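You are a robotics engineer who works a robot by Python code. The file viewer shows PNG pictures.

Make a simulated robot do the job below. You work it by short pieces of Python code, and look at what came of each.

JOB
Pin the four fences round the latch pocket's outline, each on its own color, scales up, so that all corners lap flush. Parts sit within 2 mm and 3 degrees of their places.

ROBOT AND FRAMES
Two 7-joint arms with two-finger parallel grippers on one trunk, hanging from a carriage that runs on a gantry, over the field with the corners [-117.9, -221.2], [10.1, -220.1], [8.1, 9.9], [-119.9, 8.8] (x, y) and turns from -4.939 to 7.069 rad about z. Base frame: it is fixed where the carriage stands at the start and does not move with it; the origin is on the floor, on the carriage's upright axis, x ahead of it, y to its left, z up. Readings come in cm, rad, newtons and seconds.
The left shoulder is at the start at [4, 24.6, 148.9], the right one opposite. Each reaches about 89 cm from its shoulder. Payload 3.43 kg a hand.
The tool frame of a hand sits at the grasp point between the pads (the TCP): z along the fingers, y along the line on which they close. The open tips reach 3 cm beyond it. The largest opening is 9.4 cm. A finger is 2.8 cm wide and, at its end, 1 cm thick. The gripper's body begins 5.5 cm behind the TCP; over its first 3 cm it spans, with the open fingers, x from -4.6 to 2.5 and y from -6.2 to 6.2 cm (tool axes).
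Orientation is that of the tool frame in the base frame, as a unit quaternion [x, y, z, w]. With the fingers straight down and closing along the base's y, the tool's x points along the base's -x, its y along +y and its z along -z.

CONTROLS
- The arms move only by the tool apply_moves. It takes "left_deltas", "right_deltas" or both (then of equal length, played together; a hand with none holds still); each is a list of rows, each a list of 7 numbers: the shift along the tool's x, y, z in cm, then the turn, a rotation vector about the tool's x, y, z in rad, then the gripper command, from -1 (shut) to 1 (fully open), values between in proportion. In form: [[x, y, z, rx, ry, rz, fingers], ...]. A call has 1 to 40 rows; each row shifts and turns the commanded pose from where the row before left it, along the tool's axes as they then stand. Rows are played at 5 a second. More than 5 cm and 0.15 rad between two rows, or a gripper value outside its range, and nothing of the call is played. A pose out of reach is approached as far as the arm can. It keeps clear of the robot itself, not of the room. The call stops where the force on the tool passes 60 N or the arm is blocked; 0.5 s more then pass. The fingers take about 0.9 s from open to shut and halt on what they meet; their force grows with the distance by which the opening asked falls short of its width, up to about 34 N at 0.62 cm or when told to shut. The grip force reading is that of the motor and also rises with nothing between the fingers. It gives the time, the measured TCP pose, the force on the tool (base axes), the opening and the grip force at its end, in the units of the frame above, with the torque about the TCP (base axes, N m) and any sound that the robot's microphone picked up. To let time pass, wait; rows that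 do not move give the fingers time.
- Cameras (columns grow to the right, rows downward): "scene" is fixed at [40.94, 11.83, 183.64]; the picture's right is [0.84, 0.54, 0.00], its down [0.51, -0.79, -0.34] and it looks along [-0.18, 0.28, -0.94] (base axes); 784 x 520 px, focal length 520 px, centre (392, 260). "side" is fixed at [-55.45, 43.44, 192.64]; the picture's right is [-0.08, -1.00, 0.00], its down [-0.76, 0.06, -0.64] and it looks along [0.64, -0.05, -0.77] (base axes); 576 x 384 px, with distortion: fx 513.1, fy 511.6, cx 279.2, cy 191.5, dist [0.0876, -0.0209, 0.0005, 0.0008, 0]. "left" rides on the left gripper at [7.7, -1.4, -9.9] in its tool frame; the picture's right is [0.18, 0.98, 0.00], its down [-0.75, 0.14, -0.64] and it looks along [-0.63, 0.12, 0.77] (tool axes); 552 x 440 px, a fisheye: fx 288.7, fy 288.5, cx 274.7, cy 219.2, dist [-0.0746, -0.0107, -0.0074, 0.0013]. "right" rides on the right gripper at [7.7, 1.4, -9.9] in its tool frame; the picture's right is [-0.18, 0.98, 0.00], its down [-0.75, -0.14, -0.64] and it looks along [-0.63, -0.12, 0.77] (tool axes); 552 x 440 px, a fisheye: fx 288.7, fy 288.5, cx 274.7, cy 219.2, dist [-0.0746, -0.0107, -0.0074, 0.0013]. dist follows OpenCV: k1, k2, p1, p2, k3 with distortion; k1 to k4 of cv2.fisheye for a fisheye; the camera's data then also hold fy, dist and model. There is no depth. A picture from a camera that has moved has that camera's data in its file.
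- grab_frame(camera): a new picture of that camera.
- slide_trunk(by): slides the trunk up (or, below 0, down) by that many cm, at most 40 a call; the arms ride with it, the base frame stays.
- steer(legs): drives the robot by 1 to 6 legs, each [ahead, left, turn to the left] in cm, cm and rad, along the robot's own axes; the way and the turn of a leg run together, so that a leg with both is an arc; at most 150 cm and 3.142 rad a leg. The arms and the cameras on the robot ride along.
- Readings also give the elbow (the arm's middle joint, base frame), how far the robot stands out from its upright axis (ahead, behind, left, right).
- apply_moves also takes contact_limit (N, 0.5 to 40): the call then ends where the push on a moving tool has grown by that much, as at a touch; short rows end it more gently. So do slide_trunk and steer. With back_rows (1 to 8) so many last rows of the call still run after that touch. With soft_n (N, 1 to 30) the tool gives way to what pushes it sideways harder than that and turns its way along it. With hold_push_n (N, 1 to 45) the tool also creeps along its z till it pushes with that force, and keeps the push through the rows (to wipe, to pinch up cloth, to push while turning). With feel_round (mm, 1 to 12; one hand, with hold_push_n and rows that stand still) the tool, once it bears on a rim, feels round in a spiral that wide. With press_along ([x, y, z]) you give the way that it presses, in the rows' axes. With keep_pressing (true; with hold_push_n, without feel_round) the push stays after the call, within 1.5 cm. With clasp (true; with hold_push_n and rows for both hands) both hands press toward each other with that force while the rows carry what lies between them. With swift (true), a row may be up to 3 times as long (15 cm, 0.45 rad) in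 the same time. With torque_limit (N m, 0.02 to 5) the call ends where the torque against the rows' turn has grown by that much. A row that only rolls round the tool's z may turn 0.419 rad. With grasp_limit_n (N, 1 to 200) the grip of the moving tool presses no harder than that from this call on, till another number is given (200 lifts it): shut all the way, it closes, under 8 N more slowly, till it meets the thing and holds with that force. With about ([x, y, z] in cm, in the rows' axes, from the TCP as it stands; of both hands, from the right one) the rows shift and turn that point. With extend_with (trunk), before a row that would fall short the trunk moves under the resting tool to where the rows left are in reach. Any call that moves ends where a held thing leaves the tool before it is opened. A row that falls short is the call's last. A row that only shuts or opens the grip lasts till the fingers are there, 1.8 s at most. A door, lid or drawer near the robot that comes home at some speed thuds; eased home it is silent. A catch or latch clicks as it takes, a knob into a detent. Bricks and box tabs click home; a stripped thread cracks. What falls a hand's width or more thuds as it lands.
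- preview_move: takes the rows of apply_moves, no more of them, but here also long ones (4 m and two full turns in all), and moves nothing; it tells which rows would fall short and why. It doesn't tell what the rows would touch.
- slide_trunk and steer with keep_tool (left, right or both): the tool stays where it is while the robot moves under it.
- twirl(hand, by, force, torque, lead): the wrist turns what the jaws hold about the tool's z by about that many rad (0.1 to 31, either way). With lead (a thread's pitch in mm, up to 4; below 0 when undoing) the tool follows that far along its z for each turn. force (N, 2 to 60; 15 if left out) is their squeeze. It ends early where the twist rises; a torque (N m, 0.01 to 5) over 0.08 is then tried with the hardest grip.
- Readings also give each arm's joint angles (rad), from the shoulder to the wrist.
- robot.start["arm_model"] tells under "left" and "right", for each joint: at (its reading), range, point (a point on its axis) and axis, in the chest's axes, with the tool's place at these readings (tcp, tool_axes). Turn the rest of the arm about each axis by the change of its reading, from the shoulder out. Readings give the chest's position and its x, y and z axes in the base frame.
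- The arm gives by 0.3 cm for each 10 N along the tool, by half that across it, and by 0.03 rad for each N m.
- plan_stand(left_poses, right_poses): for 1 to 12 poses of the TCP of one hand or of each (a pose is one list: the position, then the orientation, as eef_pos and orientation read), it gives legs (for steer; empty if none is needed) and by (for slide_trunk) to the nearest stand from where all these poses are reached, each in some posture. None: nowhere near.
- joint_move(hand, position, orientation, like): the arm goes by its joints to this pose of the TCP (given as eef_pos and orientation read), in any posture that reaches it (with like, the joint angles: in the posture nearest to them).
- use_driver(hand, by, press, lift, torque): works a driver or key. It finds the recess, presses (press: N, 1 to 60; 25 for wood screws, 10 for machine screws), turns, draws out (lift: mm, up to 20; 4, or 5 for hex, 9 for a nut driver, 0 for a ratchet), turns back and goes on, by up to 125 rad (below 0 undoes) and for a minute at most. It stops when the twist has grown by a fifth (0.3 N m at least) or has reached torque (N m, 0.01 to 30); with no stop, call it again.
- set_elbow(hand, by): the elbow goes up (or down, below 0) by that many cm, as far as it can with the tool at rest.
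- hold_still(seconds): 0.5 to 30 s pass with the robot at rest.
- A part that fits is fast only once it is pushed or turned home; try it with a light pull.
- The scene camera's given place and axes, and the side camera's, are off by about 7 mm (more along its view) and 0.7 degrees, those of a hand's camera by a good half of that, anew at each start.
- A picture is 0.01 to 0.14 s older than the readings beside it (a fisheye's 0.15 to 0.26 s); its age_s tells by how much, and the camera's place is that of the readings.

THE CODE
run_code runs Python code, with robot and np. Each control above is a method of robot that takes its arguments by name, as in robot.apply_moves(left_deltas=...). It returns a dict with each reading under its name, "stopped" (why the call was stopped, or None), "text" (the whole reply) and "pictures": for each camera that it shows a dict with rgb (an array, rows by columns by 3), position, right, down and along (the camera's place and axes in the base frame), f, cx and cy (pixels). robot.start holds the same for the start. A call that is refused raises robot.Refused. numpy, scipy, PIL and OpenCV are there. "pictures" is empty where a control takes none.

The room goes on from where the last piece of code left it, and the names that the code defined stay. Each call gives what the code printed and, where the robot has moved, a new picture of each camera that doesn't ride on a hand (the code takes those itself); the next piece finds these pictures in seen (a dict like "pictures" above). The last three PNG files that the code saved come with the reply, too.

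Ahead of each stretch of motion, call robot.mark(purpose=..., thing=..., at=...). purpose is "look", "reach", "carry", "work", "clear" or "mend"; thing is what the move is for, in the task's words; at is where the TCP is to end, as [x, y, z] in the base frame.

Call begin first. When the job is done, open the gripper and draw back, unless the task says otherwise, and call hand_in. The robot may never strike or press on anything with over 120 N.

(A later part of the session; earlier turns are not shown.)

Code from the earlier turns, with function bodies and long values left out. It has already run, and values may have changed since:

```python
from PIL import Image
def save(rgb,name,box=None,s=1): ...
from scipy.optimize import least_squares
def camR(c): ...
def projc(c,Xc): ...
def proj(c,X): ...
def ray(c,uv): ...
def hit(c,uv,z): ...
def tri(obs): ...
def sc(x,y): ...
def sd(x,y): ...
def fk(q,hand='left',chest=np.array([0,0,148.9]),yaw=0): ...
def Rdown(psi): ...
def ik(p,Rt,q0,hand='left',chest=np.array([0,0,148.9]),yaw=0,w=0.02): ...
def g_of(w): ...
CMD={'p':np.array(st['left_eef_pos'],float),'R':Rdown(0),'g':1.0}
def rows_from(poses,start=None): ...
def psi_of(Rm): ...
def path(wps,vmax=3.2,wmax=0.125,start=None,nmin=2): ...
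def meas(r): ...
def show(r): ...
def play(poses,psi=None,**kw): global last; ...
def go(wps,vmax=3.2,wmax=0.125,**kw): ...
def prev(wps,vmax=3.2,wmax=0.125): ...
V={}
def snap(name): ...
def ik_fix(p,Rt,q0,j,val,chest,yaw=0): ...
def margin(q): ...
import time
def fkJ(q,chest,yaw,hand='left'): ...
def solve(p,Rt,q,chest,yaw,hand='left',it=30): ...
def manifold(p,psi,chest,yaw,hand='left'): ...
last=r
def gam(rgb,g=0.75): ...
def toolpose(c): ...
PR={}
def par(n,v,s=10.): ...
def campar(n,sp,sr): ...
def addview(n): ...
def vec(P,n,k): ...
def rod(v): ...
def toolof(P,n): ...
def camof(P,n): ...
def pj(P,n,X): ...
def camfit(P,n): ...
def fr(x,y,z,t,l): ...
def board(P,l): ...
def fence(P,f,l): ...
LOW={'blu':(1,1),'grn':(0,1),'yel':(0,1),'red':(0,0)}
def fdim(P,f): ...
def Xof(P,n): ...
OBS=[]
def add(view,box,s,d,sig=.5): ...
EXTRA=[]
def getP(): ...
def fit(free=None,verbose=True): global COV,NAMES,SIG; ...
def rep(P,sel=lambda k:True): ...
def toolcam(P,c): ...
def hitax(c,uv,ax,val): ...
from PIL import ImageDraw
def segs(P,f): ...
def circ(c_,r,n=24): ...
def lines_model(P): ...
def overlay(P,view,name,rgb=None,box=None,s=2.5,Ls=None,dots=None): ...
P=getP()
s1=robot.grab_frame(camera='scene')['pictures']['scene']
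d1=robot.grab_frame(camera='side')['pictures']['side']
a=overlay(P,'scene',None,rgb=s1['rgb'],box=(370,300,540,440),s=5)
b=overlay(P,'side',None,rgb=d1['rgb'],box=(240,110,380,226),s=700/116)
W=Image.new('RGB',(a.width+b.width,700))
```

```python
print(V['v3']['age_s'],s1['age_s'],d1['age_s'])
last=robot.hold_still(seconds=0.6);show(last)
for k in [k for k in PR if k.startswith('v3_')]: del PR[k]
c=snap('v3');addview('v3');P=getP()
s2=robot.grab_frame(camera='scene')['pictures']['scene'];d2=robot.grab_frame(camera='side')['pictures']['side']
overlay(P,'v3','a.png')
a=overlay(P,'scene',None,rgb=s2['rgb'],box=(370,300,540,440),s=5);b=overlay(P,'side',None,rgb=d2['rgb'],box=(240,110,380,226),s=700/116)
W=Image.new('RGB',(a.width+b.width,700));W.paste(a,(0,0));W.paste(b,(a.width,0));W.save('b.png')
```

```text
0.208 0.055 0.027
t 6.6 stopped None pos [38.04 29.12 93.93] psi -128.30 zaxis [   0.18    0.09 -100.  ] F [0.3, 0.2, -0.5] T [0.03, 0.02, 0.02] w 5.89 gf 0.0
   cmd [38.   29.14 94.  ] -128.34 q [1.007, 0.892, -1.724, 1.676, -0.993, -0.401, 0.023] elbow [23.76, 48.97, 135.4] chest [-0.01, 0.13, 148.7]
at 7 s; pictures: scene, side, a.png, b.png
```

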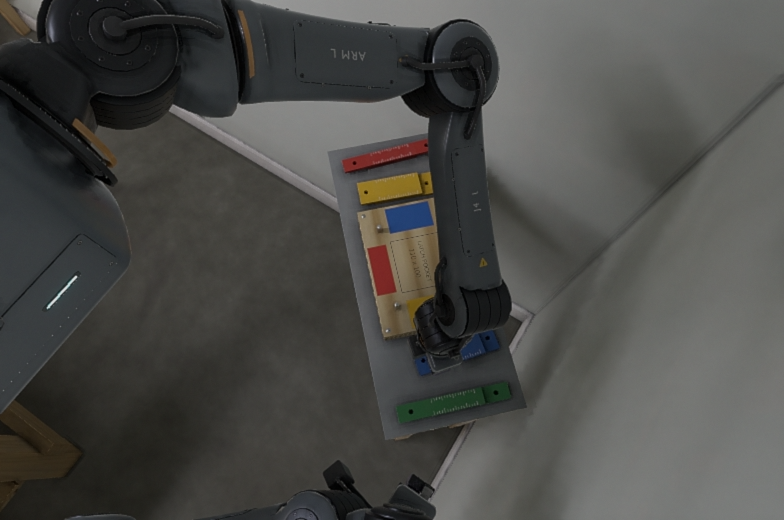

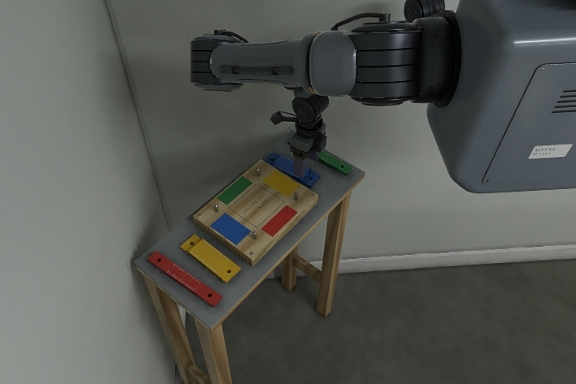

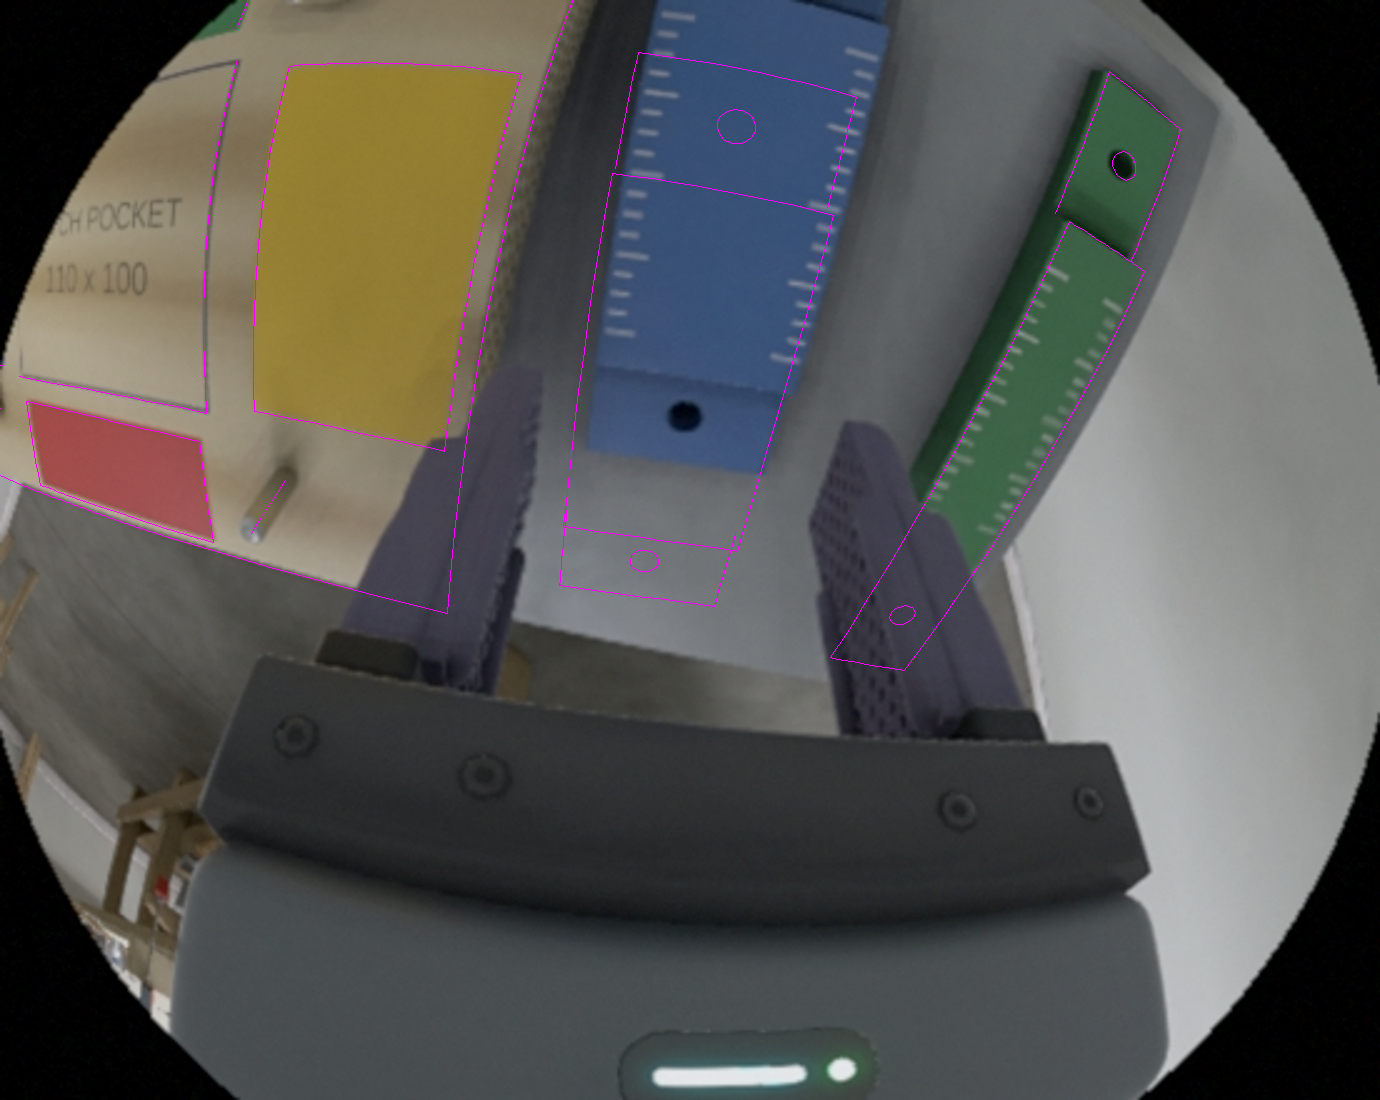

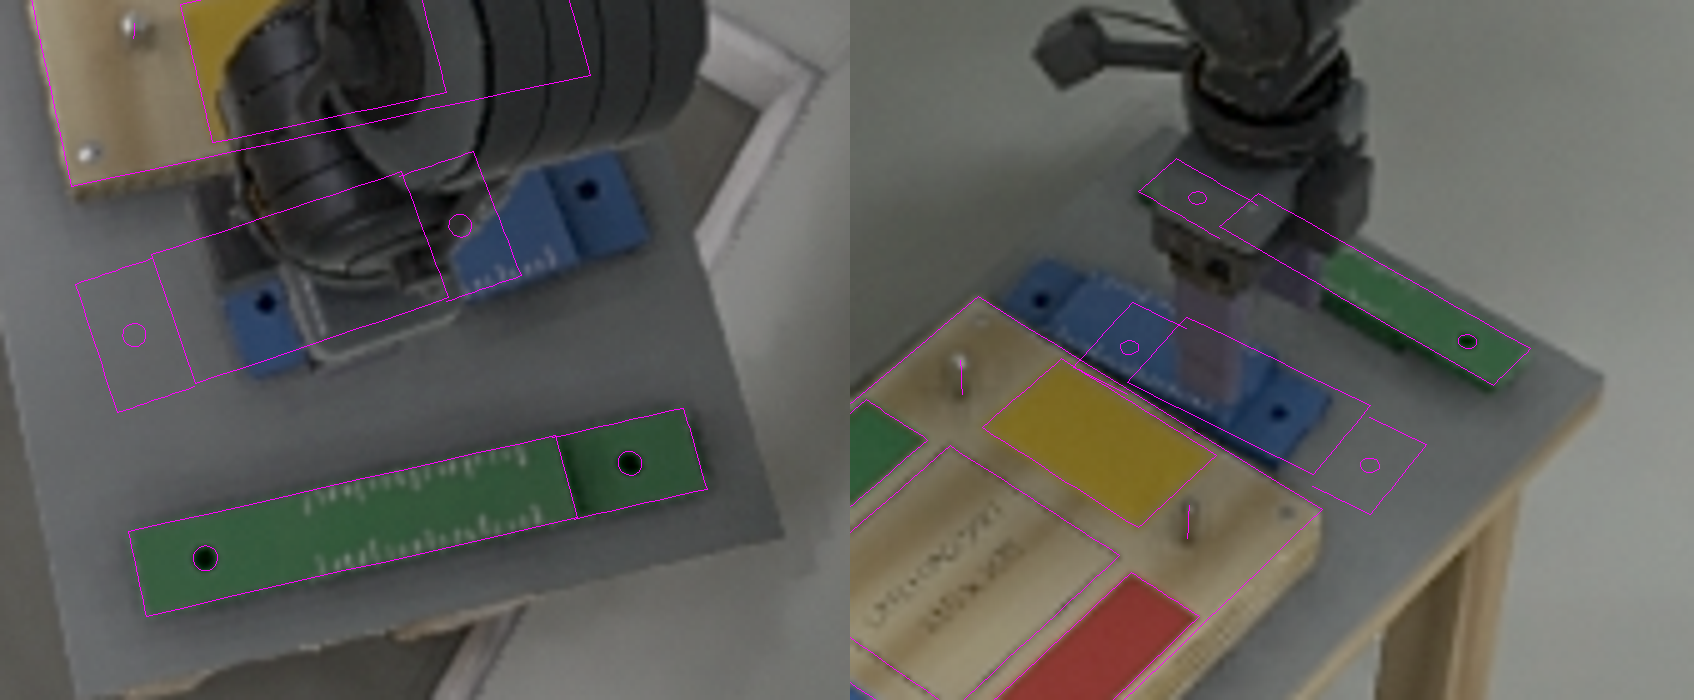

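```python
from scipy.ndimage import map_coordinates, gaussian_filter
par('rh',.43,.2);par('rp',.37,.1)
DIMS=['oa','ob','si','so','sl','li','lo','ll','su','sv','sh','Bu','Bv','pu','pv','ph','Tu','Tv','H','Ls','Ws','Ss','Ll','Wl','Sl','rh','rp']
def lin(fn):
    Z={k:0. for k in DIMS};b=np.asarray(fn(Z),float);cols=[]
    for k in DIMS:
        Z[k]=1.;cols.append(np.asarray(fn(Z),float)-b);Z[k]=0.
    return np.stack(cols+[b],-1)   # (...,3,nd+1)
def dv(P): return np.array([P[k] for k in DIMS]+[1.])
def Rz(t): c,s=np.cos(t),np.sin(t);return np.array([[c,-s,0],[s,c,0],[0,0,1.]])
HELD={}
def opose(P,key,view):
    if key=='board': return Rz(P['bt']),np.array([P['bx'],P['by'],P['bz']])
    if key=='table': return Rz(P['tt']),np.array([P['tx'],P['ty'],P['tz']])
    if key in HELD:
        p,Rm=toolof(P,view);return Rm@rod(vec(P,key,'r'))@HELD[key],p+Rm@vec(P,key,'p')
    if key+'Z' in P: return rod([P[key+'A'],P[key+'B'],0])@Rz(P[key+'T']),np.array([P[key+'X'],P[key+'Y'],P[key+'Z']])
    return Rz(P[key+'T']),np.array([P[key+'X'],P[key+'Y'],P['tz']])
def local(D,n):
    k,w=n.split('_')
    if k in LOW:
        h,Lh,W,S=fdim(D,k);e=1 if w[1]=='f' else -1;z=D['H']*(.5 if LOW[k][(e+1)//2] else 1);s_=0 if len(w)<3 else (1 if w[2]=='+' else -1)
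        return {'h':(e*h,0,z),'c':(e*Lh,s_*W,z),'s':(e*S,s_*W,D['H']),'u':(e*S,s_*W,0)}[w[0]]
    sv=1 if w[0]=='B' else -1;su=1 if w[1]=='G' else -1
    a,b,z={'t':('Tu','Tv',0),'o':('oa','ob',0),'s':('su','sv',D['sh']),'c':('Bu','Bv',0),'p':('pu','pv',D['ph']),'q':('pu','pv',0),'si':('sl','si',0),'so':('sl','so',0),'li':('li','ll',0),'lo':('lo','ll',0)}[k]
    return (su*D[a],sv*D[b],z)
G={} # (view,key,tag): A,n,m,sig
def addpts(view,key,items,tag='pt'):
    A=[];N=[];Mm=[];S=[]
    for n,uv,s in items:
        a=lin(lambda D:local(D,n))
        for nn in((1,0),(0,1)): A.append(a);N.append(nn);Mm.append(uv);S.append(s)
    G[(view,key,tag)]=(np.array(A),np.array(N,float),np.array(Mm,float),np.array(S))
tmp={}
for v,n,uv,s in OBS:
    if (v,n)==('right','c_YG'): continue
    k=n.split('_')[0];tmp.setdefault((v,k if k in LOW else 'table' if k=='t' else 'board'),[]).append((n,uv,s*1.5))
for (v,k),it in tmp.items(): addpts(v,k,it)
def gres(P,gk,d=None,cams=None):
    view,key,tag=gk;A,N,Mm,S=G[gk];Ro,to=opose(P,key,view)
    c,p,Rc=cams[view] if cams else camof(P,view)
    X=(A@(dv(P) if d is None else d))@Ro.T+to
    return ((projc(c,(X-p)@Rc.T)-Mm)*N).sum(1)
def fit(free=None,views=None,nfev=12):
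    names=[k for k in PR if (free is None or free(k))];P=getP()
    mu=np.array([PR[k][1] for k in names]);sg=np.array([PR[k][2] for k in names])
    gks=[g for g in G if views is None or g[0] in views];vs=set(g[0] for g in gks)
    def f(x):
        P.update(zip(names,x));d=dv(P);cams={v:camof(P,v) for v in vs}
        return np.concatenate([(x-mu)/sg]+[gres(P,g,d,cams)/G[g][3] for g in gks]+[np.atleast_1d(e(P)) for e in EXTRA])
    r=least_squares(f,np.array([PR[k][0] for k in names]),x_scale='jac',loss='soft_l1',f_scale=1.5,max_nfev=nfev)
    for k,v in zip(names,r.x): PR[k][0]=v
    global COV,NAMES
    COV=np.linalg.inv(r.jac.T@r.jac);NAMES=names;SIG.update(zip(names,np.sqrt(np.diag(COV))))
    print('rms %.2f'%np.sqrt(np.mean(r.fun**2)),len(r.fun))
    return getP()
# model edges: (p(t) linear in dims, tangent point, inward point, kind, colour)
def edge_samples(obj):
    E=[]
    def seg(a,b,cen,kind,col,n):
        t=np.linspace(.1,.9,n)[:,None,None];A=a+(b-a)*t
        E.append((A,A+(b-a)*.01,A+(cen-A)*.02,kind,col))
    if obj=='board':
        def poly(ns,kind,col):
            pp=[lin(lambda D:local(D,n)) for n in ns];cen=sum(pp)/4
            for a,b in zip(pp,pp[1:]+pp[:1]): seg(a,b,cen,kind,col,9)
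        poly(['o_BR','o_BG','o_YG','o_YR'],'line','wood')
        for w,col in(('B','blu'),('Y','yel')): poly([f'si_{w}R',f'si_{w}G',f'so_{w}G',f'so_{w}R'],'patch',col)
        for w,col in(('R','red'),('G','grn')): poly([f'li_B{w}',f'li_Y{w}',f'lo_Y{w}',f'lo_B{w}'],'patch',col)
    else:
        SS=lin(lambda D:segs(D,obj))
        for a,b in SS:
            cen=(a+b)/2;cen=cen.copy();d0=dv(getP());L_=np.linalg.norm((b-a)@d0)
            if abs(((b-a)@d0)[0])>.1: cen[1]=0
            else: cen[0]=0
            seg(a,b,cen,'fence',obj,int(np.clip(L_*1.2,5,14)))
        for e,l in zip((-1,1),LOW[obj]):
            t=np.linspace(0,2*np.pi,12,endpoint=False)
            mk=lambda t,k: lin(lambda D:np.c_[e*fdim(D,obj)[0]+k*D['rh']*np.cos(t),k*D['rh']*np.sin(t),0*t+D['H']*(.5 if l else 1)])
            E.append((mk(t,1),mk(t+.02,1),mk(t,1.1),'hole',obj))
    return E
ES={o:edge_samples(o) for o in ['board',*LOW]}
def cls(c):
    r,g,b=np.asarray(c,float)+1e-6;mx=max(r,g,b);mn=min(r,g,b);s=(mx-mn)/mx
    if mx<22: return 'dark'
    if b>1.35*r and b>1.15*g: return 'blu'
    if g>1.25*r and g>1.15*b: return 'grn'
    if r>1.7*g and r>1.6*b: return 'red'
    if r>=g and b<.42*r and g>.62*r: return 'yel'
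    if r>g>b and s>.17: return 'wood'
    if b>g*1.08 and r>g*.99 : return 'finger'
    return 'grey'
DOTS={}
def measure(P,view,key,obj,w=2.5,sig=.45,skip=None):
    c,p,Rc=camof(P,view);img=c['rgb'].astype(float);Hh,Ww=img.shape[:2];Ro,to=opose(P,key,view);d=dv(P)
    def pr(A):
        Xc=((A@d)@Ro.T+to-p)@Rc.T;return projc(c,Xc),Xc
    s=np.arange(-w-2.5,w+2.51,.25);out=[]
    for A,At,Ai,kind,col in ES[obj]:
        uv,Xc=pr(A);tg=pr(At)[0]-uv;iw=pr(Ai)[0]-uv
        for i in range(len(A)):
            u=uv[i]
            if Xc[i,2]<.3*np.linalg.norm(Xc[i]) or not(5<u[0]<Ww-6 and 5<u[1]<Hh-6): continue
            if c.get('model')=='fisheye' and np.hypot(u[0]-c['cx'],u[1]-c['cy'])>268: continue
            if skip and skip(A[i]@d,u,kind): continue
            t=tg[i]/np.linalg.norm(tg[i]);n=np.array([-t[1],t[0]]);n*=np.sign(n@iw[i])
            offs=(0,) if kind=='hole' else (-.7,0,.7)
            pf=np.mean([np.stack([map_coordinates(img[...,k],[u[1]+s*n[1]+o*t[1],u[0]+s*n[0]+o*t[0]],order=1,mode='nearest') for k in range(3)],1) for o in offs],0)
            ok=np.abs(s)<=w
            if kind=='line':
                l=gaussian_filter(pf.sum(1),1.5);j=np.argmin(np.where(ok,l,1e9))
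                if j<8 or j>len(s)-9 or cls(pf[j-8])!='wood' or cls(pf[j+8])!='wood': continue
                bg=np.linspace(l[j-8],l[j+8],17);q=np.clip(bg-l[j-8:j+9],0,None)
                if q.max()<25: continue
                x=(q*s[j-8:j+9]).sum()/q.sum()
            else:
                gr=np.linalg.norm(np.gradient(gaussian_filter(pf,(1.5,0)),axis=0),axis=1)
                if kind=='fence':  # ignore white ticks
                    gr=gr*1.
                j=np.argmax(np.where(ok,gr,0))
                if j<7 or j>len(s)-8: continue
                co,ci=pf[j-7],pf[j+7]
                if cls(ci)!=col or np.linalg.norm(ci-co)<14: continue
                if kind=='patch' and cls(co)!='wood': continue
                if kind=='fence' and (cls(co)=='finger' or (cls(co)==col and co.sum()>ci.sum()*.85)): continue
                if kind=='hole' and co.sum()>.55*ci.sum(): continue
                z=(pf[j-7:j+8]-co)@(ci-co)/((ci-co)@(ci-co))
                if z.max()>1.15 or z.min()<-.15: continue
                x=s[j+7]-np.trapezoid(z,s[j-7:j+8])
            out.append((A[i],n,u+x*n,sig*(1.6 if kind=='fence' else 1)))
    if out:
        G[(view,key,'e')]=tuple(np.array(z) for z in zip(*out))
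    else: G.pop((view,key,'e'),None)
    return len(out)
STATE={}
def measure_view(P,view,w=2.5,**kw):
    print(view,{k:measure(P,view,k,o,w,**kw) for o,k in STATE[view].items()})
def ov(P,view,name,box=None,s=2.5,extra=()):
    Ls=[];d=dv(P)
    for o,k in STATE[view].items():
        Ro,to=opose(P,k,view)
        if o=='board':
            Ls+=[(A@d)@Ro.T+to for A,*_ in ES[o]]
            for w in('BR','BG','YG','YR'):
                q=np.array(local(P,'q_'+w));Ls.append(circ(q,P['rp'])@Ro.T+to);Ls.append(circ(q+[0,0,P['ph']],P['rp'])@Ro.T+to)
        else:
            Ls+=[np.linspace(a,b,12)@Ro.T+to for a,b in segs(P,o)]
            for e,l in zip((-1,1),LOW[o]): Ls.append(circ((e*fdim(P,o)[0],0,P['H']*(.5 if l else 1)),P['rh'])@Ro.T+to)
    dots=[G[g][2] for g in G if g[0]==view and g[2]=='e']
    return overlay(P,view,name,box=box,s=s,Ls=Ls+list(extra),dots=np.vstack(dots) if dots else None)
base={'board':'board','blu':'blu','grn':'grn','yel':'yel','red':'red'}
for v in('scene','side','v0','v1'): STATE[v]=dict(base)
STATE['v3']=dict(base,blu='blu2')
par('blu2X',41.3);par('blu2Y',33.1);par('blu2T',P['bluT'])
addpts('v3','blu2',[('blu_hn',np.array([685,416])/2.5-.5,.7),('blu_cn+',np.array([587,451])/2.5-.5,1),('blu_cn-',np.array([762,474])/2.5-.5,1),('blu_sf-',np.array([891,28])/2.5-.5,1)])
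addpts('scene','blu2',[('blu_hn',np.array([370+266/5-.5,300+302/5-.5]),.5),('blu_hf',np.array([370+588/5-.5,300+189/5-.5]),.5)])
addpts('v3','grn',[('grn_hf',np.array([1120,165])/2.5-.5,.7)])
addpts('v3','board',[('o_YG',np.array([239,62])/2.5-.5,.7),('o_YR',np.array([207,410])/2.5-.5,.7),('p_YR',np.array([251,531])/2.5-.5,1.5)])
t0=time.time();P=fit()
for it in range(2):
    for v in STATE: measure_view(P,v,2. if it==0 else 1.5)
    P=fit()
rep(P);print(time.time()-t0)
ov(P,'v3','a.png',(0,0,552,300),3);ov(P,'v1','b.png',(0,0,552,260),3)
```

```text
rms 0.36 432
scene {'board': 151, 'blu': 83, 'grn': 76, 'yel': 57, 'red': 62}
side {'board': 150, 'blu': 61, 'grn': 43, 'yel': 71, 'red': 62}
v0 {'board': 104, 'blu': 84, 'grn': 74, 'yel': 19, 'red': 2}
v1 {'board': 108, 'blu': 81, 'grn': 74, 'yel': 0, 'red': 0}
v3 {'board': 87, 'blu2': 54, 'grn': 50, 'yel': 0, 'red': 0}
rms 0.69 1985
scene {'board': 163, 'blu': 84, 'grn': 73, 'yel': 57, 'red': 62}
side {'board': 156, 'blu': 57, 'grn': 45, 'yel': 69, 'red': 61}
v0 {'board': 104, 'blu': 84, 'grn': 75, 'yel': 19, 'red': 2}
v1 {'board': 108, 'blu': 81, 'grn': 73, 'yel': 0, 'red': 0}
v3 {'board': 87, 'blu2': 55, 'grn': 51, 'yel': 0, 'red': 0}
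rms 0.58 1998
bx 27.022±0.06; by 43.111±0.06; bz 89.722±0.28; bt 45.50±0.20°; oa 4.841±0.02; ob 5.344±0.02; si 7.007±0.02; so 12.474±0.04; sl 4.490±0.01; li 5.813±0.02; lo 9.559±0.03; ll 4.968±0.02; su 8.914±0.10; sv 11.877±0.09; sh -0.058±0.18; Bu 9.928±0.05; Bv 12.975±0.06; pu 6.508±0.02; pv 7.996±0.03; ph 2.222±0.10; tx 26.847±0.12; ty 42.945±0.12; tt 45.55±0.26°; Tu 13.158±0.10; Tv 30.409±0.13; tz 86.165±0.29; H 1.584±0.04; Ls 7.998±0.03; Ws 2.475±0.01; Ss 4.969±0.02; Ll 10.499±0.04; Wl 1.497±0.01; Sl 5.456±0.02; bluX 38.017±0.06; bluY 29.090±0.06; bluT 51.57±0.21°; grnX 46.120±0.07; grnY 24.345±0.07; grnT 45.54±0.21°; yelX 13.661±0.11; yelY 55.146±0.11; yelT 44.71±0.26°; redX 8.320±0.13; redY 61.053±0.13; redT 49.42±0.25°; scene_px 0.028±0.28; scene_rx -0.35±0.13°; scene_py -0.689±0.26; scene_ry -0.11±0.18°; scene_pz 1.128±0.33; scene_rz 0.40±0.20°; side_px 0.430±0.32; side_rx 0.17±0.13°; side_py 0.197±0.36; side_ry -0.07±0.15°; side_pz 0.359±0.38; side_rz 0.02±0.18°; right_px -0.131±0.19; right_rx -0.12±0.26°; right_py 0.260±0.20; right_ry -0.10±0.26°; right_pz -0.088±0.26; right_rz 0.06±0.25°; mount_px 0.036±0.07; mount_rx -0.02±0.09°; mount_py -0.009±0.06; mount_ry -0.19±0.14°; mount_pz 0.239±0.26; mount_rz -0.23±0.16°; v0_px -0.002±0.06; v0_rx -0.05±0.08°; v0_py -0.003±0.06; v0_ry -0.01±0.08°; v0_pz -0.006±0.05; v0_rz -0.03±0.06°; v1_px -0.033±0.05; v1_rx -0.09±0.09°; v1_py 0.018±0.04; v1_ry -0.17±0.09°; v1_pz -0.041±0.04; v1_rz 0.04±0.06°; v2_px -0.000±0.06; v2_rx 0.00±0.09°; v2_py -0.000±0.06; v2_ry 0.00±0.09°; v2_pz -0.000±0.06; v2_rz -0.00±0.09°; v3_px 0.036±0.05; v3_rx 0.05±0.08°; v3_py -0.020±0.04; v3_ry 0.04±0.07°; v3_pz 0.037±0.05; v3_rz -0.02±0.06°; rh 0.425±0.00; rp 0.370±0.10; blu2X 41.425±0.06; blu2Y 32.903±0.06; blu2T 52.27±0.23°
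14.805416107177734
at 7 s; pictures: a.png, b.png
```

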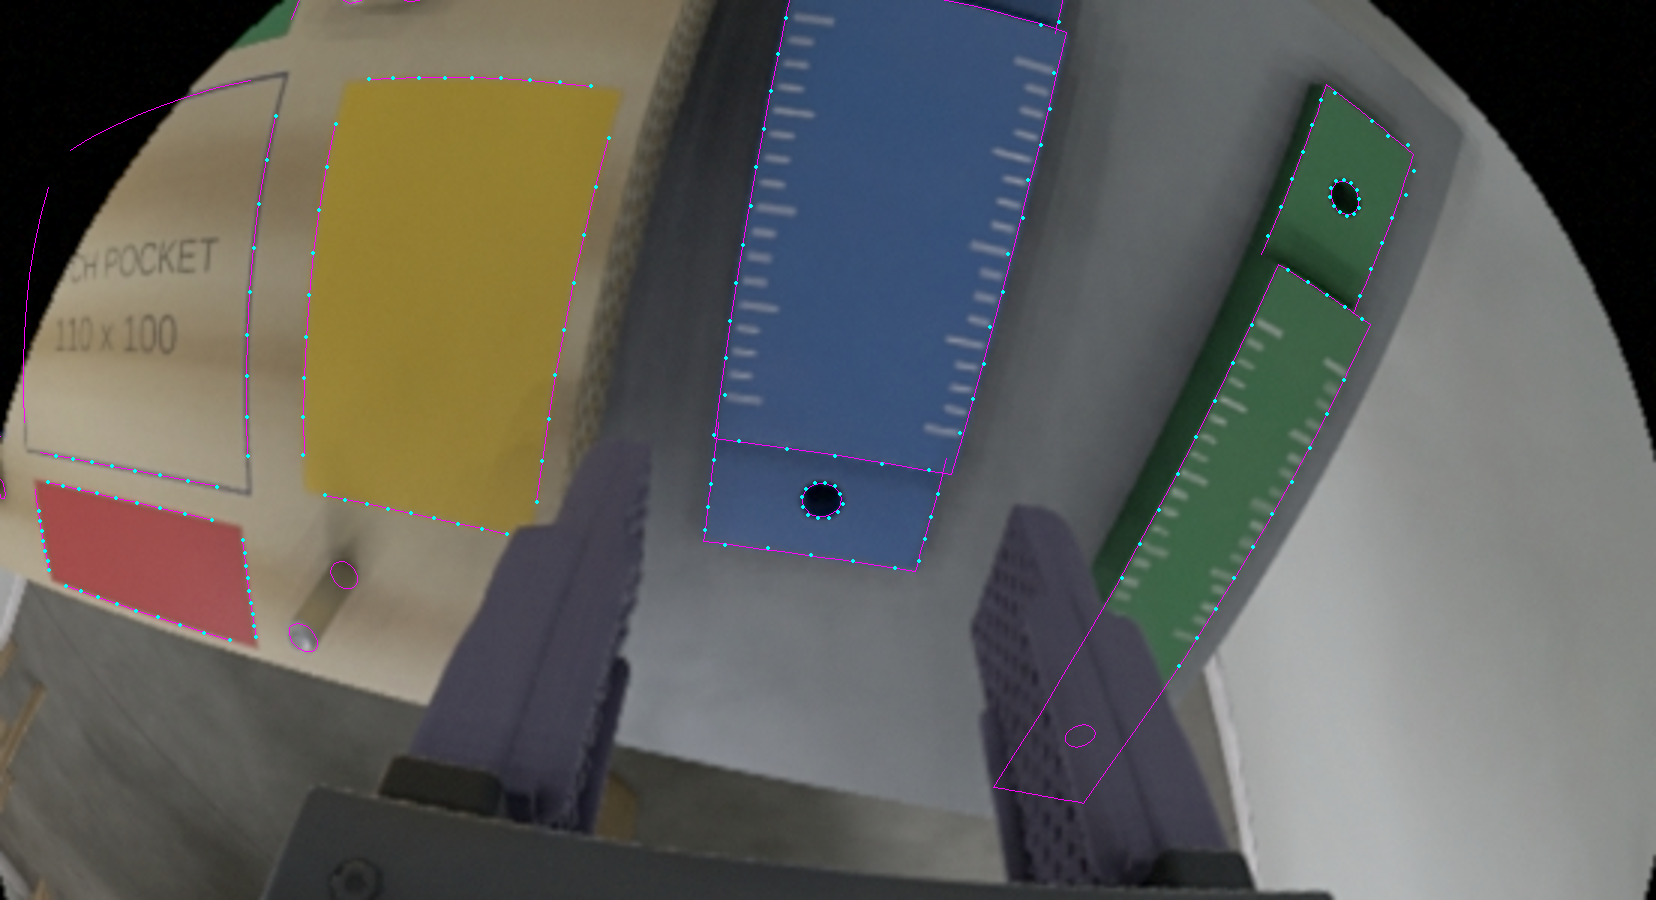

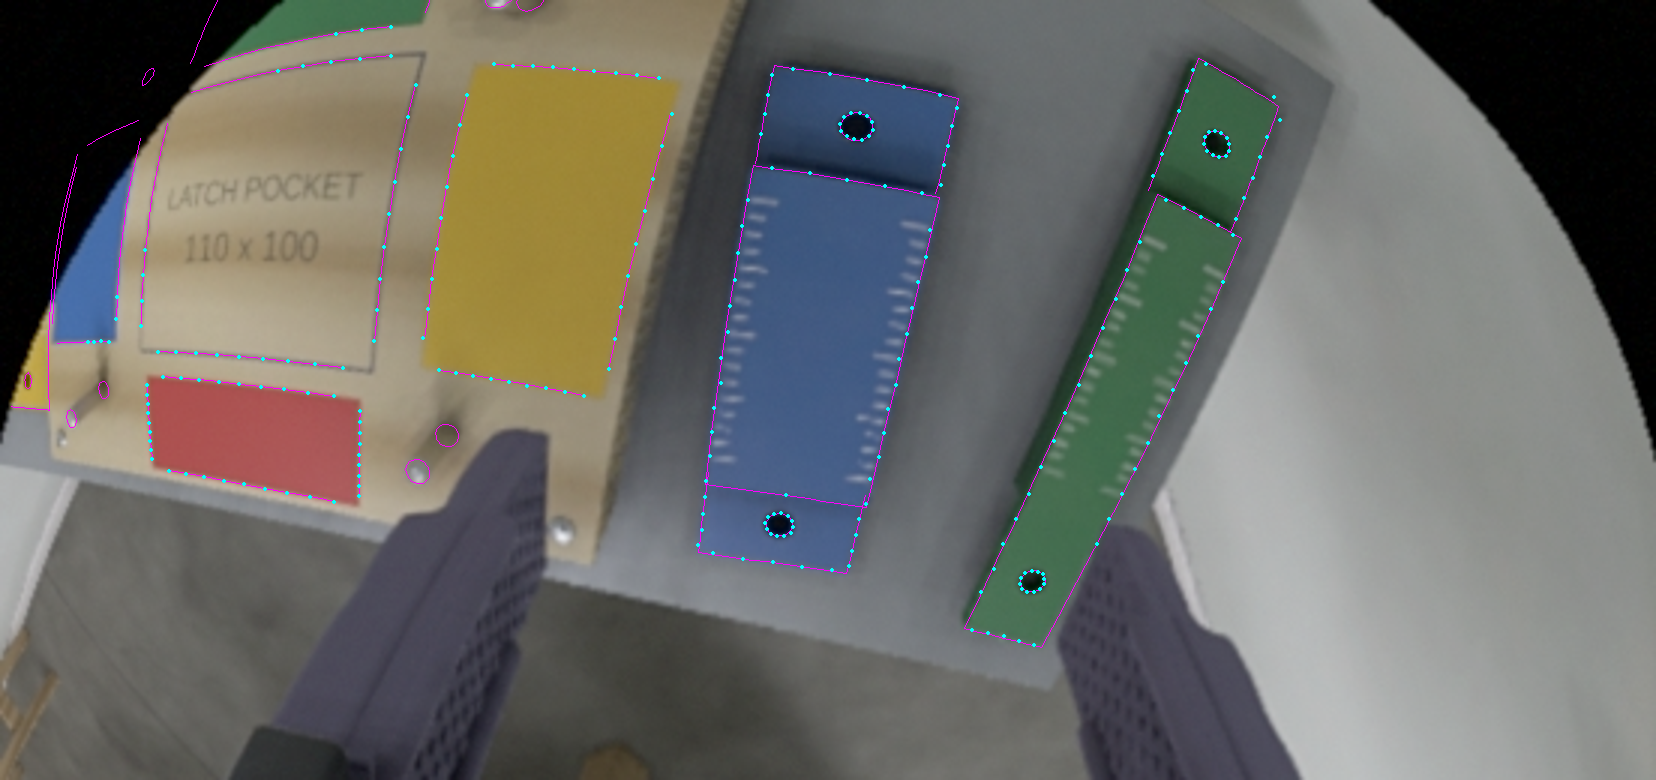

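```python
for k,v in dict(pu=6.5,pv=8.0,H=1.6).items(): PR[k][1]=v;PR[k][2]=.01
for k in [k for k in PR if k.startswith('v2_')]: del PR[k]
P=fit();rep(P,lambda k:k[:4] in('blu2','moun') or k in('tz','bz','bx','by','bt'))
psi=np.degrees(P['blu2T'])-180
b=np.array([P['blu2X'],P['blu2Y']])+.04*np.array([.71,-.70])
robot.mark(purpose='reach',thing='blue fence',at=[*map(float,b),89.65])
r=go([((*b,92.2),psi,g_of(5.56))],vmax=2.0)
c=snap('v4');addview('v4');STATE['v4']=dict(STATE['v3']);P=getP()
measure_view(P,'v4',4);P=fit(free=lambda k:k.startswith('v4_'),views=['v4']);measure_view(P,'v4',2);P=fit()
rep(P,lambda k:k[:4] in('blu2','moun') or k in('tz','bz','bx','by','bt') or k[:2]=='v4')
ov(P,'v4','a.png',(0,0,552,300),3)
def intool(P,view,key):
    Ro,to=opose(P,key,view);p,Rm=toolof(P,view);return Rm.T@(to-p),np.degrees(np.arctan2(*(Rm.T@Ro[:,0])[[1,0]]))
print(intool(P,'v4','blu2'))
```

```text
rms 0.59 1992
bx 27.024±0.06; by 43.109±0.06; bz 89.730±0.26; bt 45.50±0.20°; tz 86.162±0.26; mount_px 0.036±0.07; mount_rx -0.02±0.09°; mount_py -0.011±0.06; mount_ry -0.19±0.14°; mount_pz 0.236±0.26; mount_rz -0.23±0.16°; blu2X 41.423±0.05; blu2Y 32.902±0.06; blu2T 52.28±0.23°
t 8.1 stopped None pos [41.46 32.94 92.39] psi -127.79 zaxis [  -0.27    0.09 -100.  ] F [0.1, 0.1, -0.1] T [0.01, 0.01, 0.01] w 5.58 gf 0.0
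   cmd [41.45 32.87 92.2 ] -127.72 q [1.007, 0.874, -1.719, 1.496, -0.951, -0.307, -0.108] elbow [23.99, 48.54, 135.32] chest [-0.01, 0.13, 148.7]
v4 {'board': 80, 'blu2': 82, 'grn': 37, 'yel': 0, 'red': 0}
rms 0.86 205
v4 {'board': 80, 'blu2': 80, 'grn': 42, 'yel': 0, 'red': 0}
rms 0.60 2200
bx 27.019±0.06; by 43.110±0.06; bz 89.717±0.26; bt 45.50±0.20°; tz 86.161±0.26; mount_px 0.016±0.06; mount_rx -0.06±0.08°; mount_py -0.009±0.06; mount_ry -0.21±0.14°; mount_pz 0.221±0.25; mount_rz -0.22±0.16°; blu2X 41.430±0.05; blu2Y 32.908±0.05; blu2T 52.28±0.20°; v4_px -0.003±0.04; v4_rx 0.04±0.07°; v4_py -0.023±0.04; v4_ry -0.02±0.06°; v4_pz 0.042±0.04; v4_rz 0.02±0.05°
(array([-0.01, -0.02,  6.14]), np.float64(-0.05744092101500211))
at 8 s; pictures: scene, side, a.png
```

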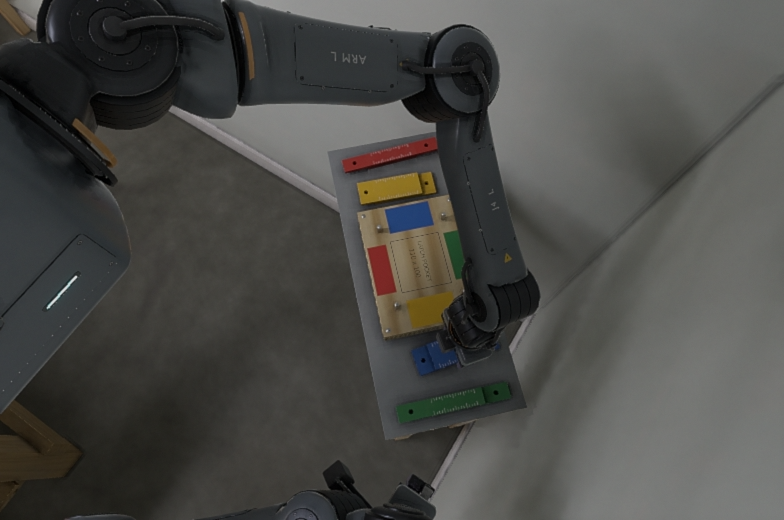

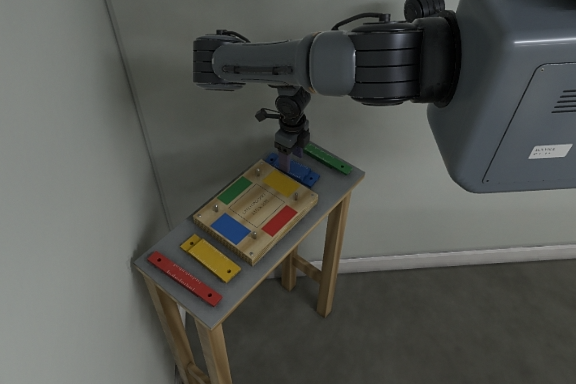

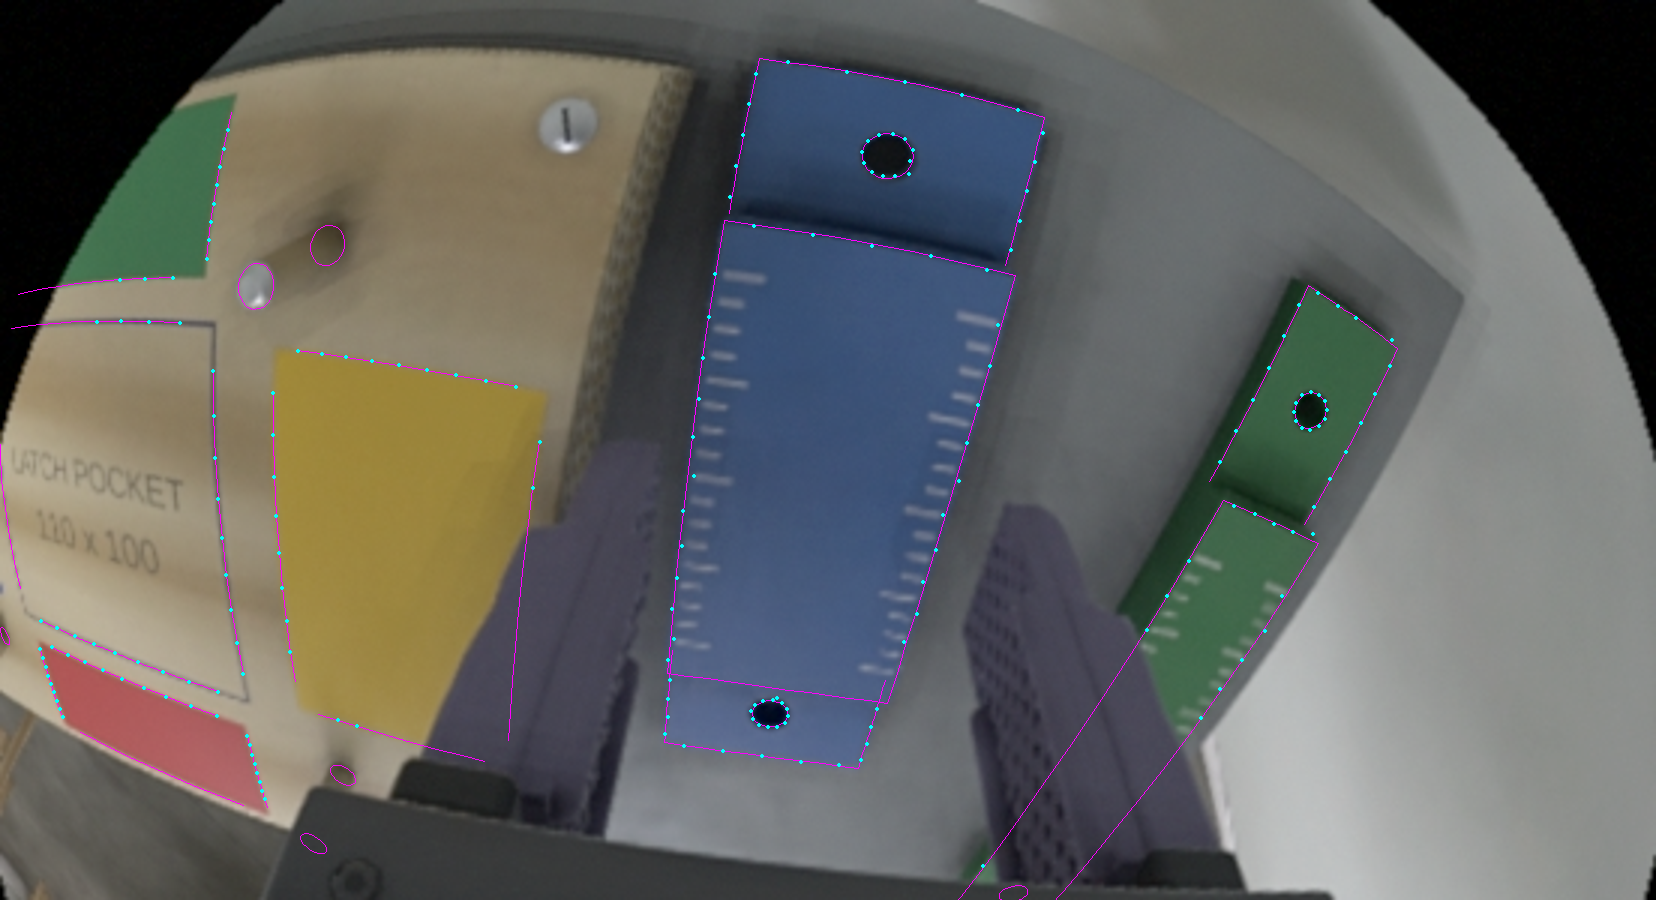

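```python
r=go([((*b,89.55),psi,g_of(5.56))],vmax=.6,contact_limit=8)
if r['stopped'] is None:
    r=play([(CMD['p'],CMD['R'],-1.)])
    print(r['text'][:400])
    c=snap('v5');addview('v5');STATE['v5']=dict(STATE['v3']);P=getP()
    ov(P,'v5','a.png',(0,0,552,300),3)
```

```text
t 9.8 stopped None pos [41.45 32.71 89.61] psi -127.79 zaxis [  -0.27    0.09 -100.  ] F [0.7, 0.4, -0.5] T [-0.04, -0.04, 0.01] w 5.58 gf 0.0
   cmd [41.45 32.87 89.55] -127.72 q [0.965, 0.826, -1.73, 1.407, -0.895, -0.295, -0.148] elbow [24.6, 47.34, 133.76] chest [-0.01, 0.13, 148.7]
t 10.9 stopped None pos [41.49 32.73 89.61] psi -127.79 zaxis [  -0.36    0.27 -100.  ] F [-0.9, -0.1, 0.9] T [0.05, 0.0, -0.03] w 4.92 gf 33.6
   cmd [41.45 32.87 89.55] -127.72 q [0.965, 0.826, -1.73, 1.405, -0.897, -0.295, -0.148] elbow [24.6, 47.34, 133.76] chest [-0.01, 0.13, 148.7]
t: 10.9
left_eef_pos: [41.49, 32.73, 89.61]
left_orientation: [0.898, 0.44, -0.001, -0.002]
left_wrist_force: [-0.9, -0.1, 0.9]
left_mean force: [0.15, -0.04, 0.19]
left_wrist_torque: [0.05, 0.0, -0.03]
left_gripper_width: 4.92
left_gripper_force: 33.6
left_joint angles: [0.965, 0.826, -1.73, 1.405, -0.897, -0.295, -0.148]
left_elbow: [24.6, 47.34, 133.76]
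right_eef_pos: [46.2, 4.16, 112.04]
right
at 11 s; pictures: scene, side, a.png
```

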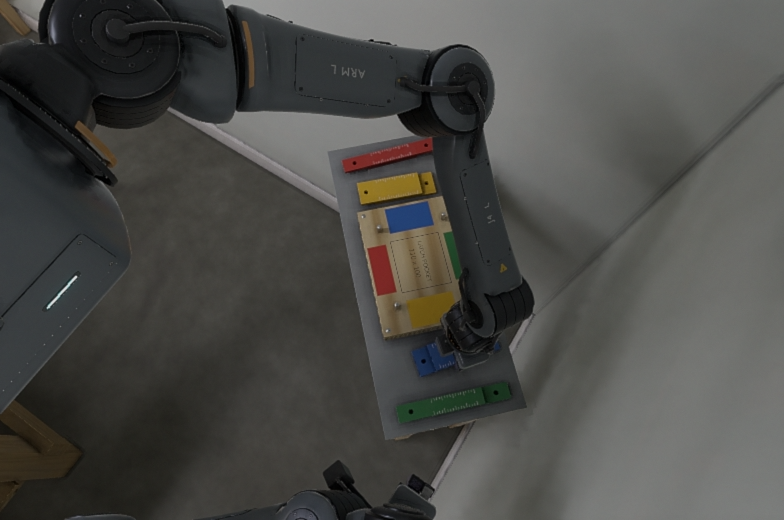

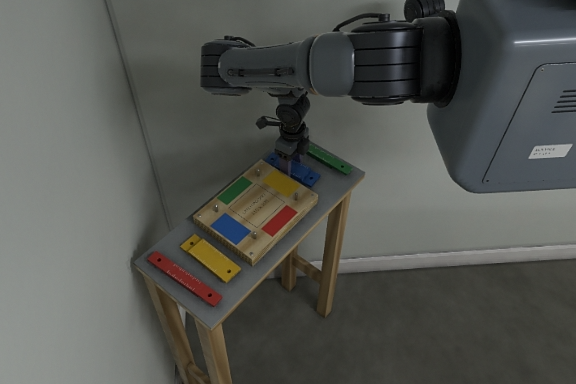

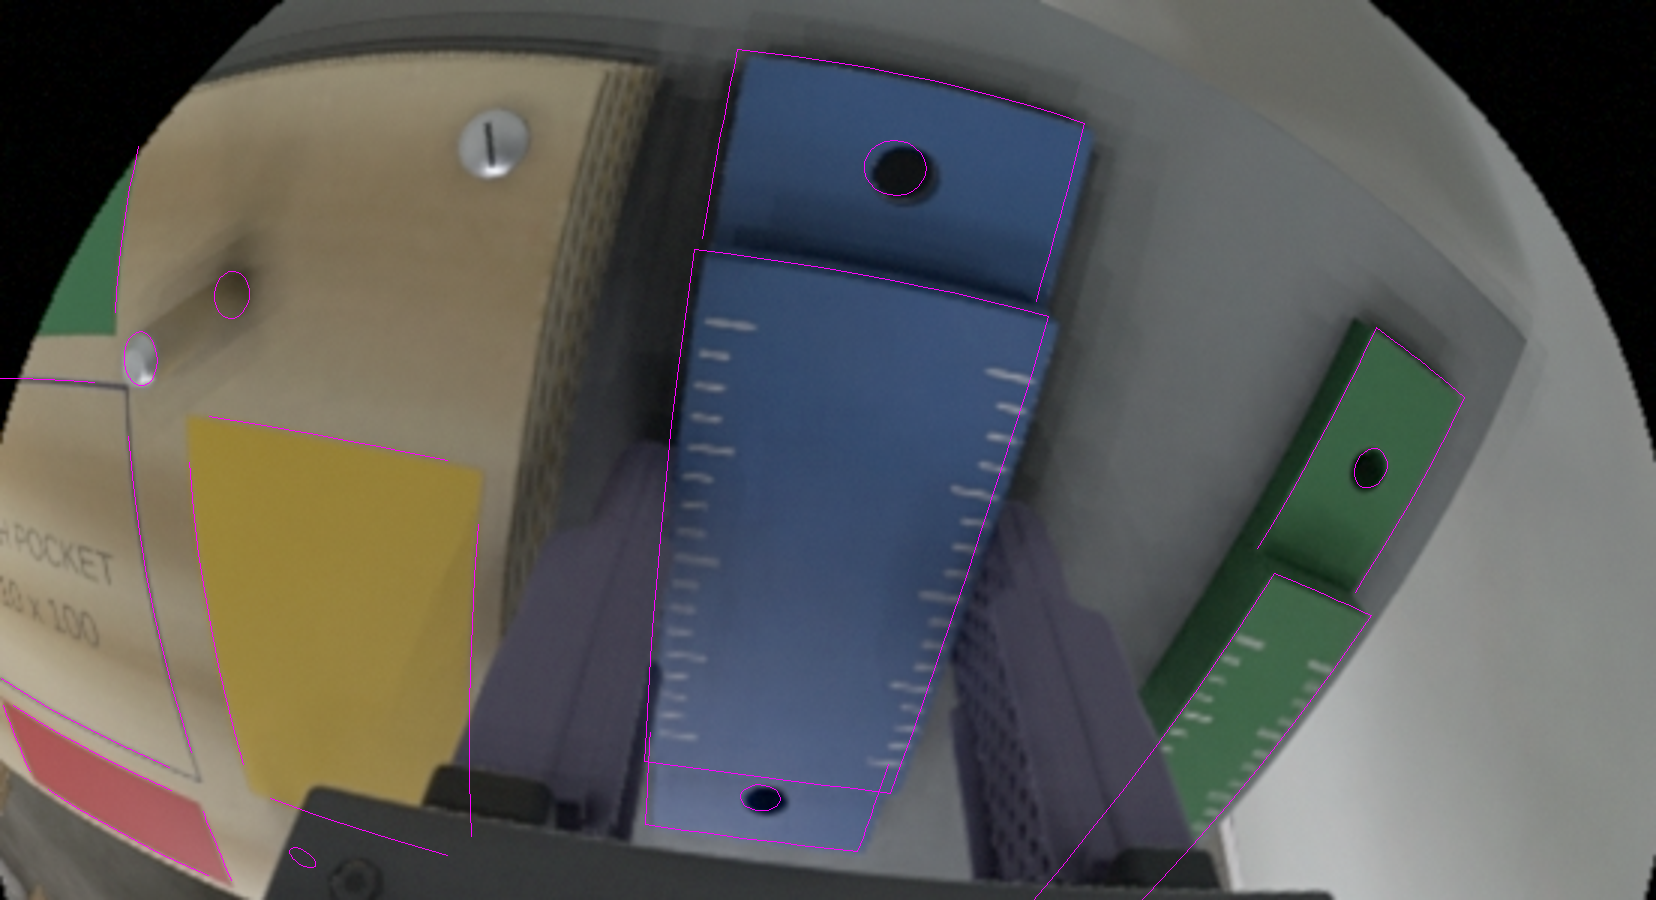

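```python
def hold(key,R0,z=3.42,x=0.):
    HELD[key]=np.array(R0,float)
    par(key+'_px',x,1);par(key+'_py',0,.05);par(key+'_pz',z,.5);par(key+'_rx',0,.01);par(key+'_ry',0,.03);par(key+'_rz',0,.004)
hold('bluH',np.diag([1,-1,-1]));STATE['v5']=dict(base,blu='bluH')
def track(view,keys=(),w0=4,full=True):
    global P
    P=getP();fr_=lambda k:k.startswith(view+'_') or any(k.startswith(q) for q in keys)
    for w in (w0,2.5):
        for o,k in STATE[view].items(): measure(P,view,k,o,w,skip=SKIP.get((view,o)))
        P=fit(free=fr_,views=[view])
    print(view,{k:measure(P,view,k,o,1.5,skip=SKIP.get((view,o))) for o,k in STATE[view].items()})
    P=fit(nfev=8) if full else fit(free=fr_,views=[view])
    return P
SKIP={}
P=track('v5',['bluH'],5)
rep(P,lambda k:k[:4] in('bluH','moun') or k in('tz','bz','bx','by','bt') or k[:2]=='v5')
PLACE={'blu':((0,8),0),'grn':((6.5,0),-90),'yel':((0,-8),180),'red':((-6.5,0),-90)}
def place_pose(P,f,key,zb):
    (u,v),a=PLACE[f];Rf=Rz(P['bt']+np.radians(a));pf=board(P,(u,v,zb))
    Rt=Rf@(rod(vec(P,key,'r'))@HELD[key]).T
    return pf-Rt@vec(P,key,'p'),Rt
pp,Rt=place_pose(P,'blu','bluH',3.1);print(pp,psi_of(Rt),Rt[:,2]*100)
robot.mark(purpose='carry',thing='blue fence',at=[*map(float,place_pose(P,'blu','bluH',0)[0])])
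ps=psi_of(Rt);p0=CMD['p'].copy()
wp=[((*p0[:2],94.6),psi,-1),((*(p0[:2]*.85+pp[:2]*.15),97.6),psi-1,-1),((*(p0[:2]*.15+pp[:2]*.85),97.6),ps+1,-1),(pp,ps,-1)]
prev(wp,2.6)
```

```text
rms 1.06 179
rms 0.96 184
v5 {'board': 58, 'bluH': 77, 'grn': 37, 'yel': 0, 'red': 0}
rms 0.62 2384
bx 27.003±0.05; by 43.111±0.05; bz 89.697±0.23; bt 45.50±0.15°; tz 86.145±0.23; mount_px 0.016±0.06; mount_rx -0.08±0.07°; mount_py -0.019±0.04; mount_ry -0.22±0.11°; mount_pz 0.233±0.23; mount_rz -0.22±0.12°; v5_px 0.039±0.03; v5_rx 0.03±0.08°; v5_py 0.015±0.03; v5_ry -0.04±0.06°; v5_pz 0.014±0.03; v5_rz 0.04±0.06°; bluH_px 0.003±0.05; bluH_py 0.009±0.03; bluH_pz 3.357±0.23; bluH_rx 0.01±0.44°; bluH_ry 0.41±0.19°; bluH_rz -0.01±0.15°
[21.31 48.74 96.15] -134.5071356362913 [  -0.49   -0.51 -100.  ]
15 every row is in reach
at 11 s; pictures: scene, side
```

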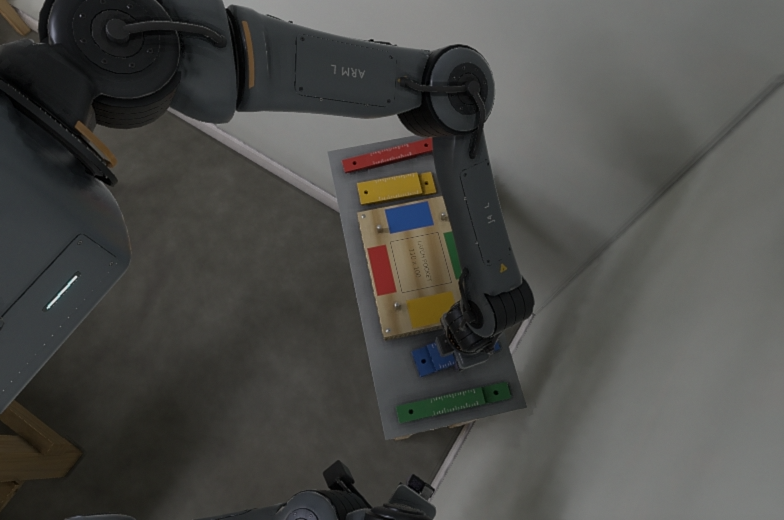

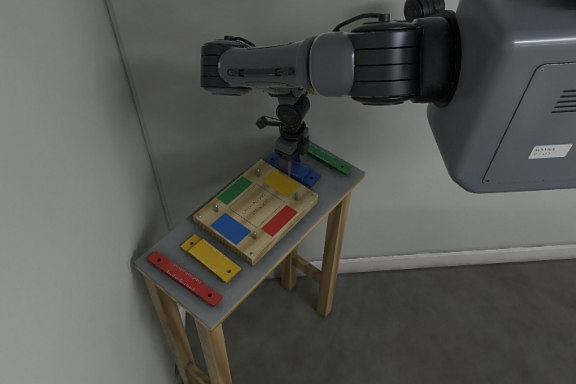

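```python
pp,Rt=place_pose(P,'blu','bluH',3.3);wp[-1]=(pp,ps,-1)
r=go(wp,2.6)
c=snap('v6');addview('v6');hold('bluH2',np.diag([1,-1,-1]));STATE['v6']=dict(base,blu='bluH2');P=getP()
for a in 'xyz':
    for k in 'pr': PR[f'bluH2_{k}{a}'][0]=P[f'bluH_{k}{a}']
P=getP();ov(P,'v6','a.png',(0,0,552,300),3)
save(gam(V['v4']['rgb']),'b.png',(60,50,140,120),12)
```

```text
t 14.4 stopped None pos [21.18 48.62 96.37] psi -134.46 zaxis [   0.    0. -100.] F [-0.9, -0.7, -1.2] T [-0.02, -0.01, 0.0] w 4.92 gf 33.3
   cmd [21.31 48.74 96.35] -134.51 q [0.833, 1.541, -1.812, 1.916, -0.625, -0.305, -0.555] elbow [6.22, 58.38, 145.77] chest [0.05, 0.03, 148.92]
at 14 s; pictures: scene, side, a.png, b.png
```

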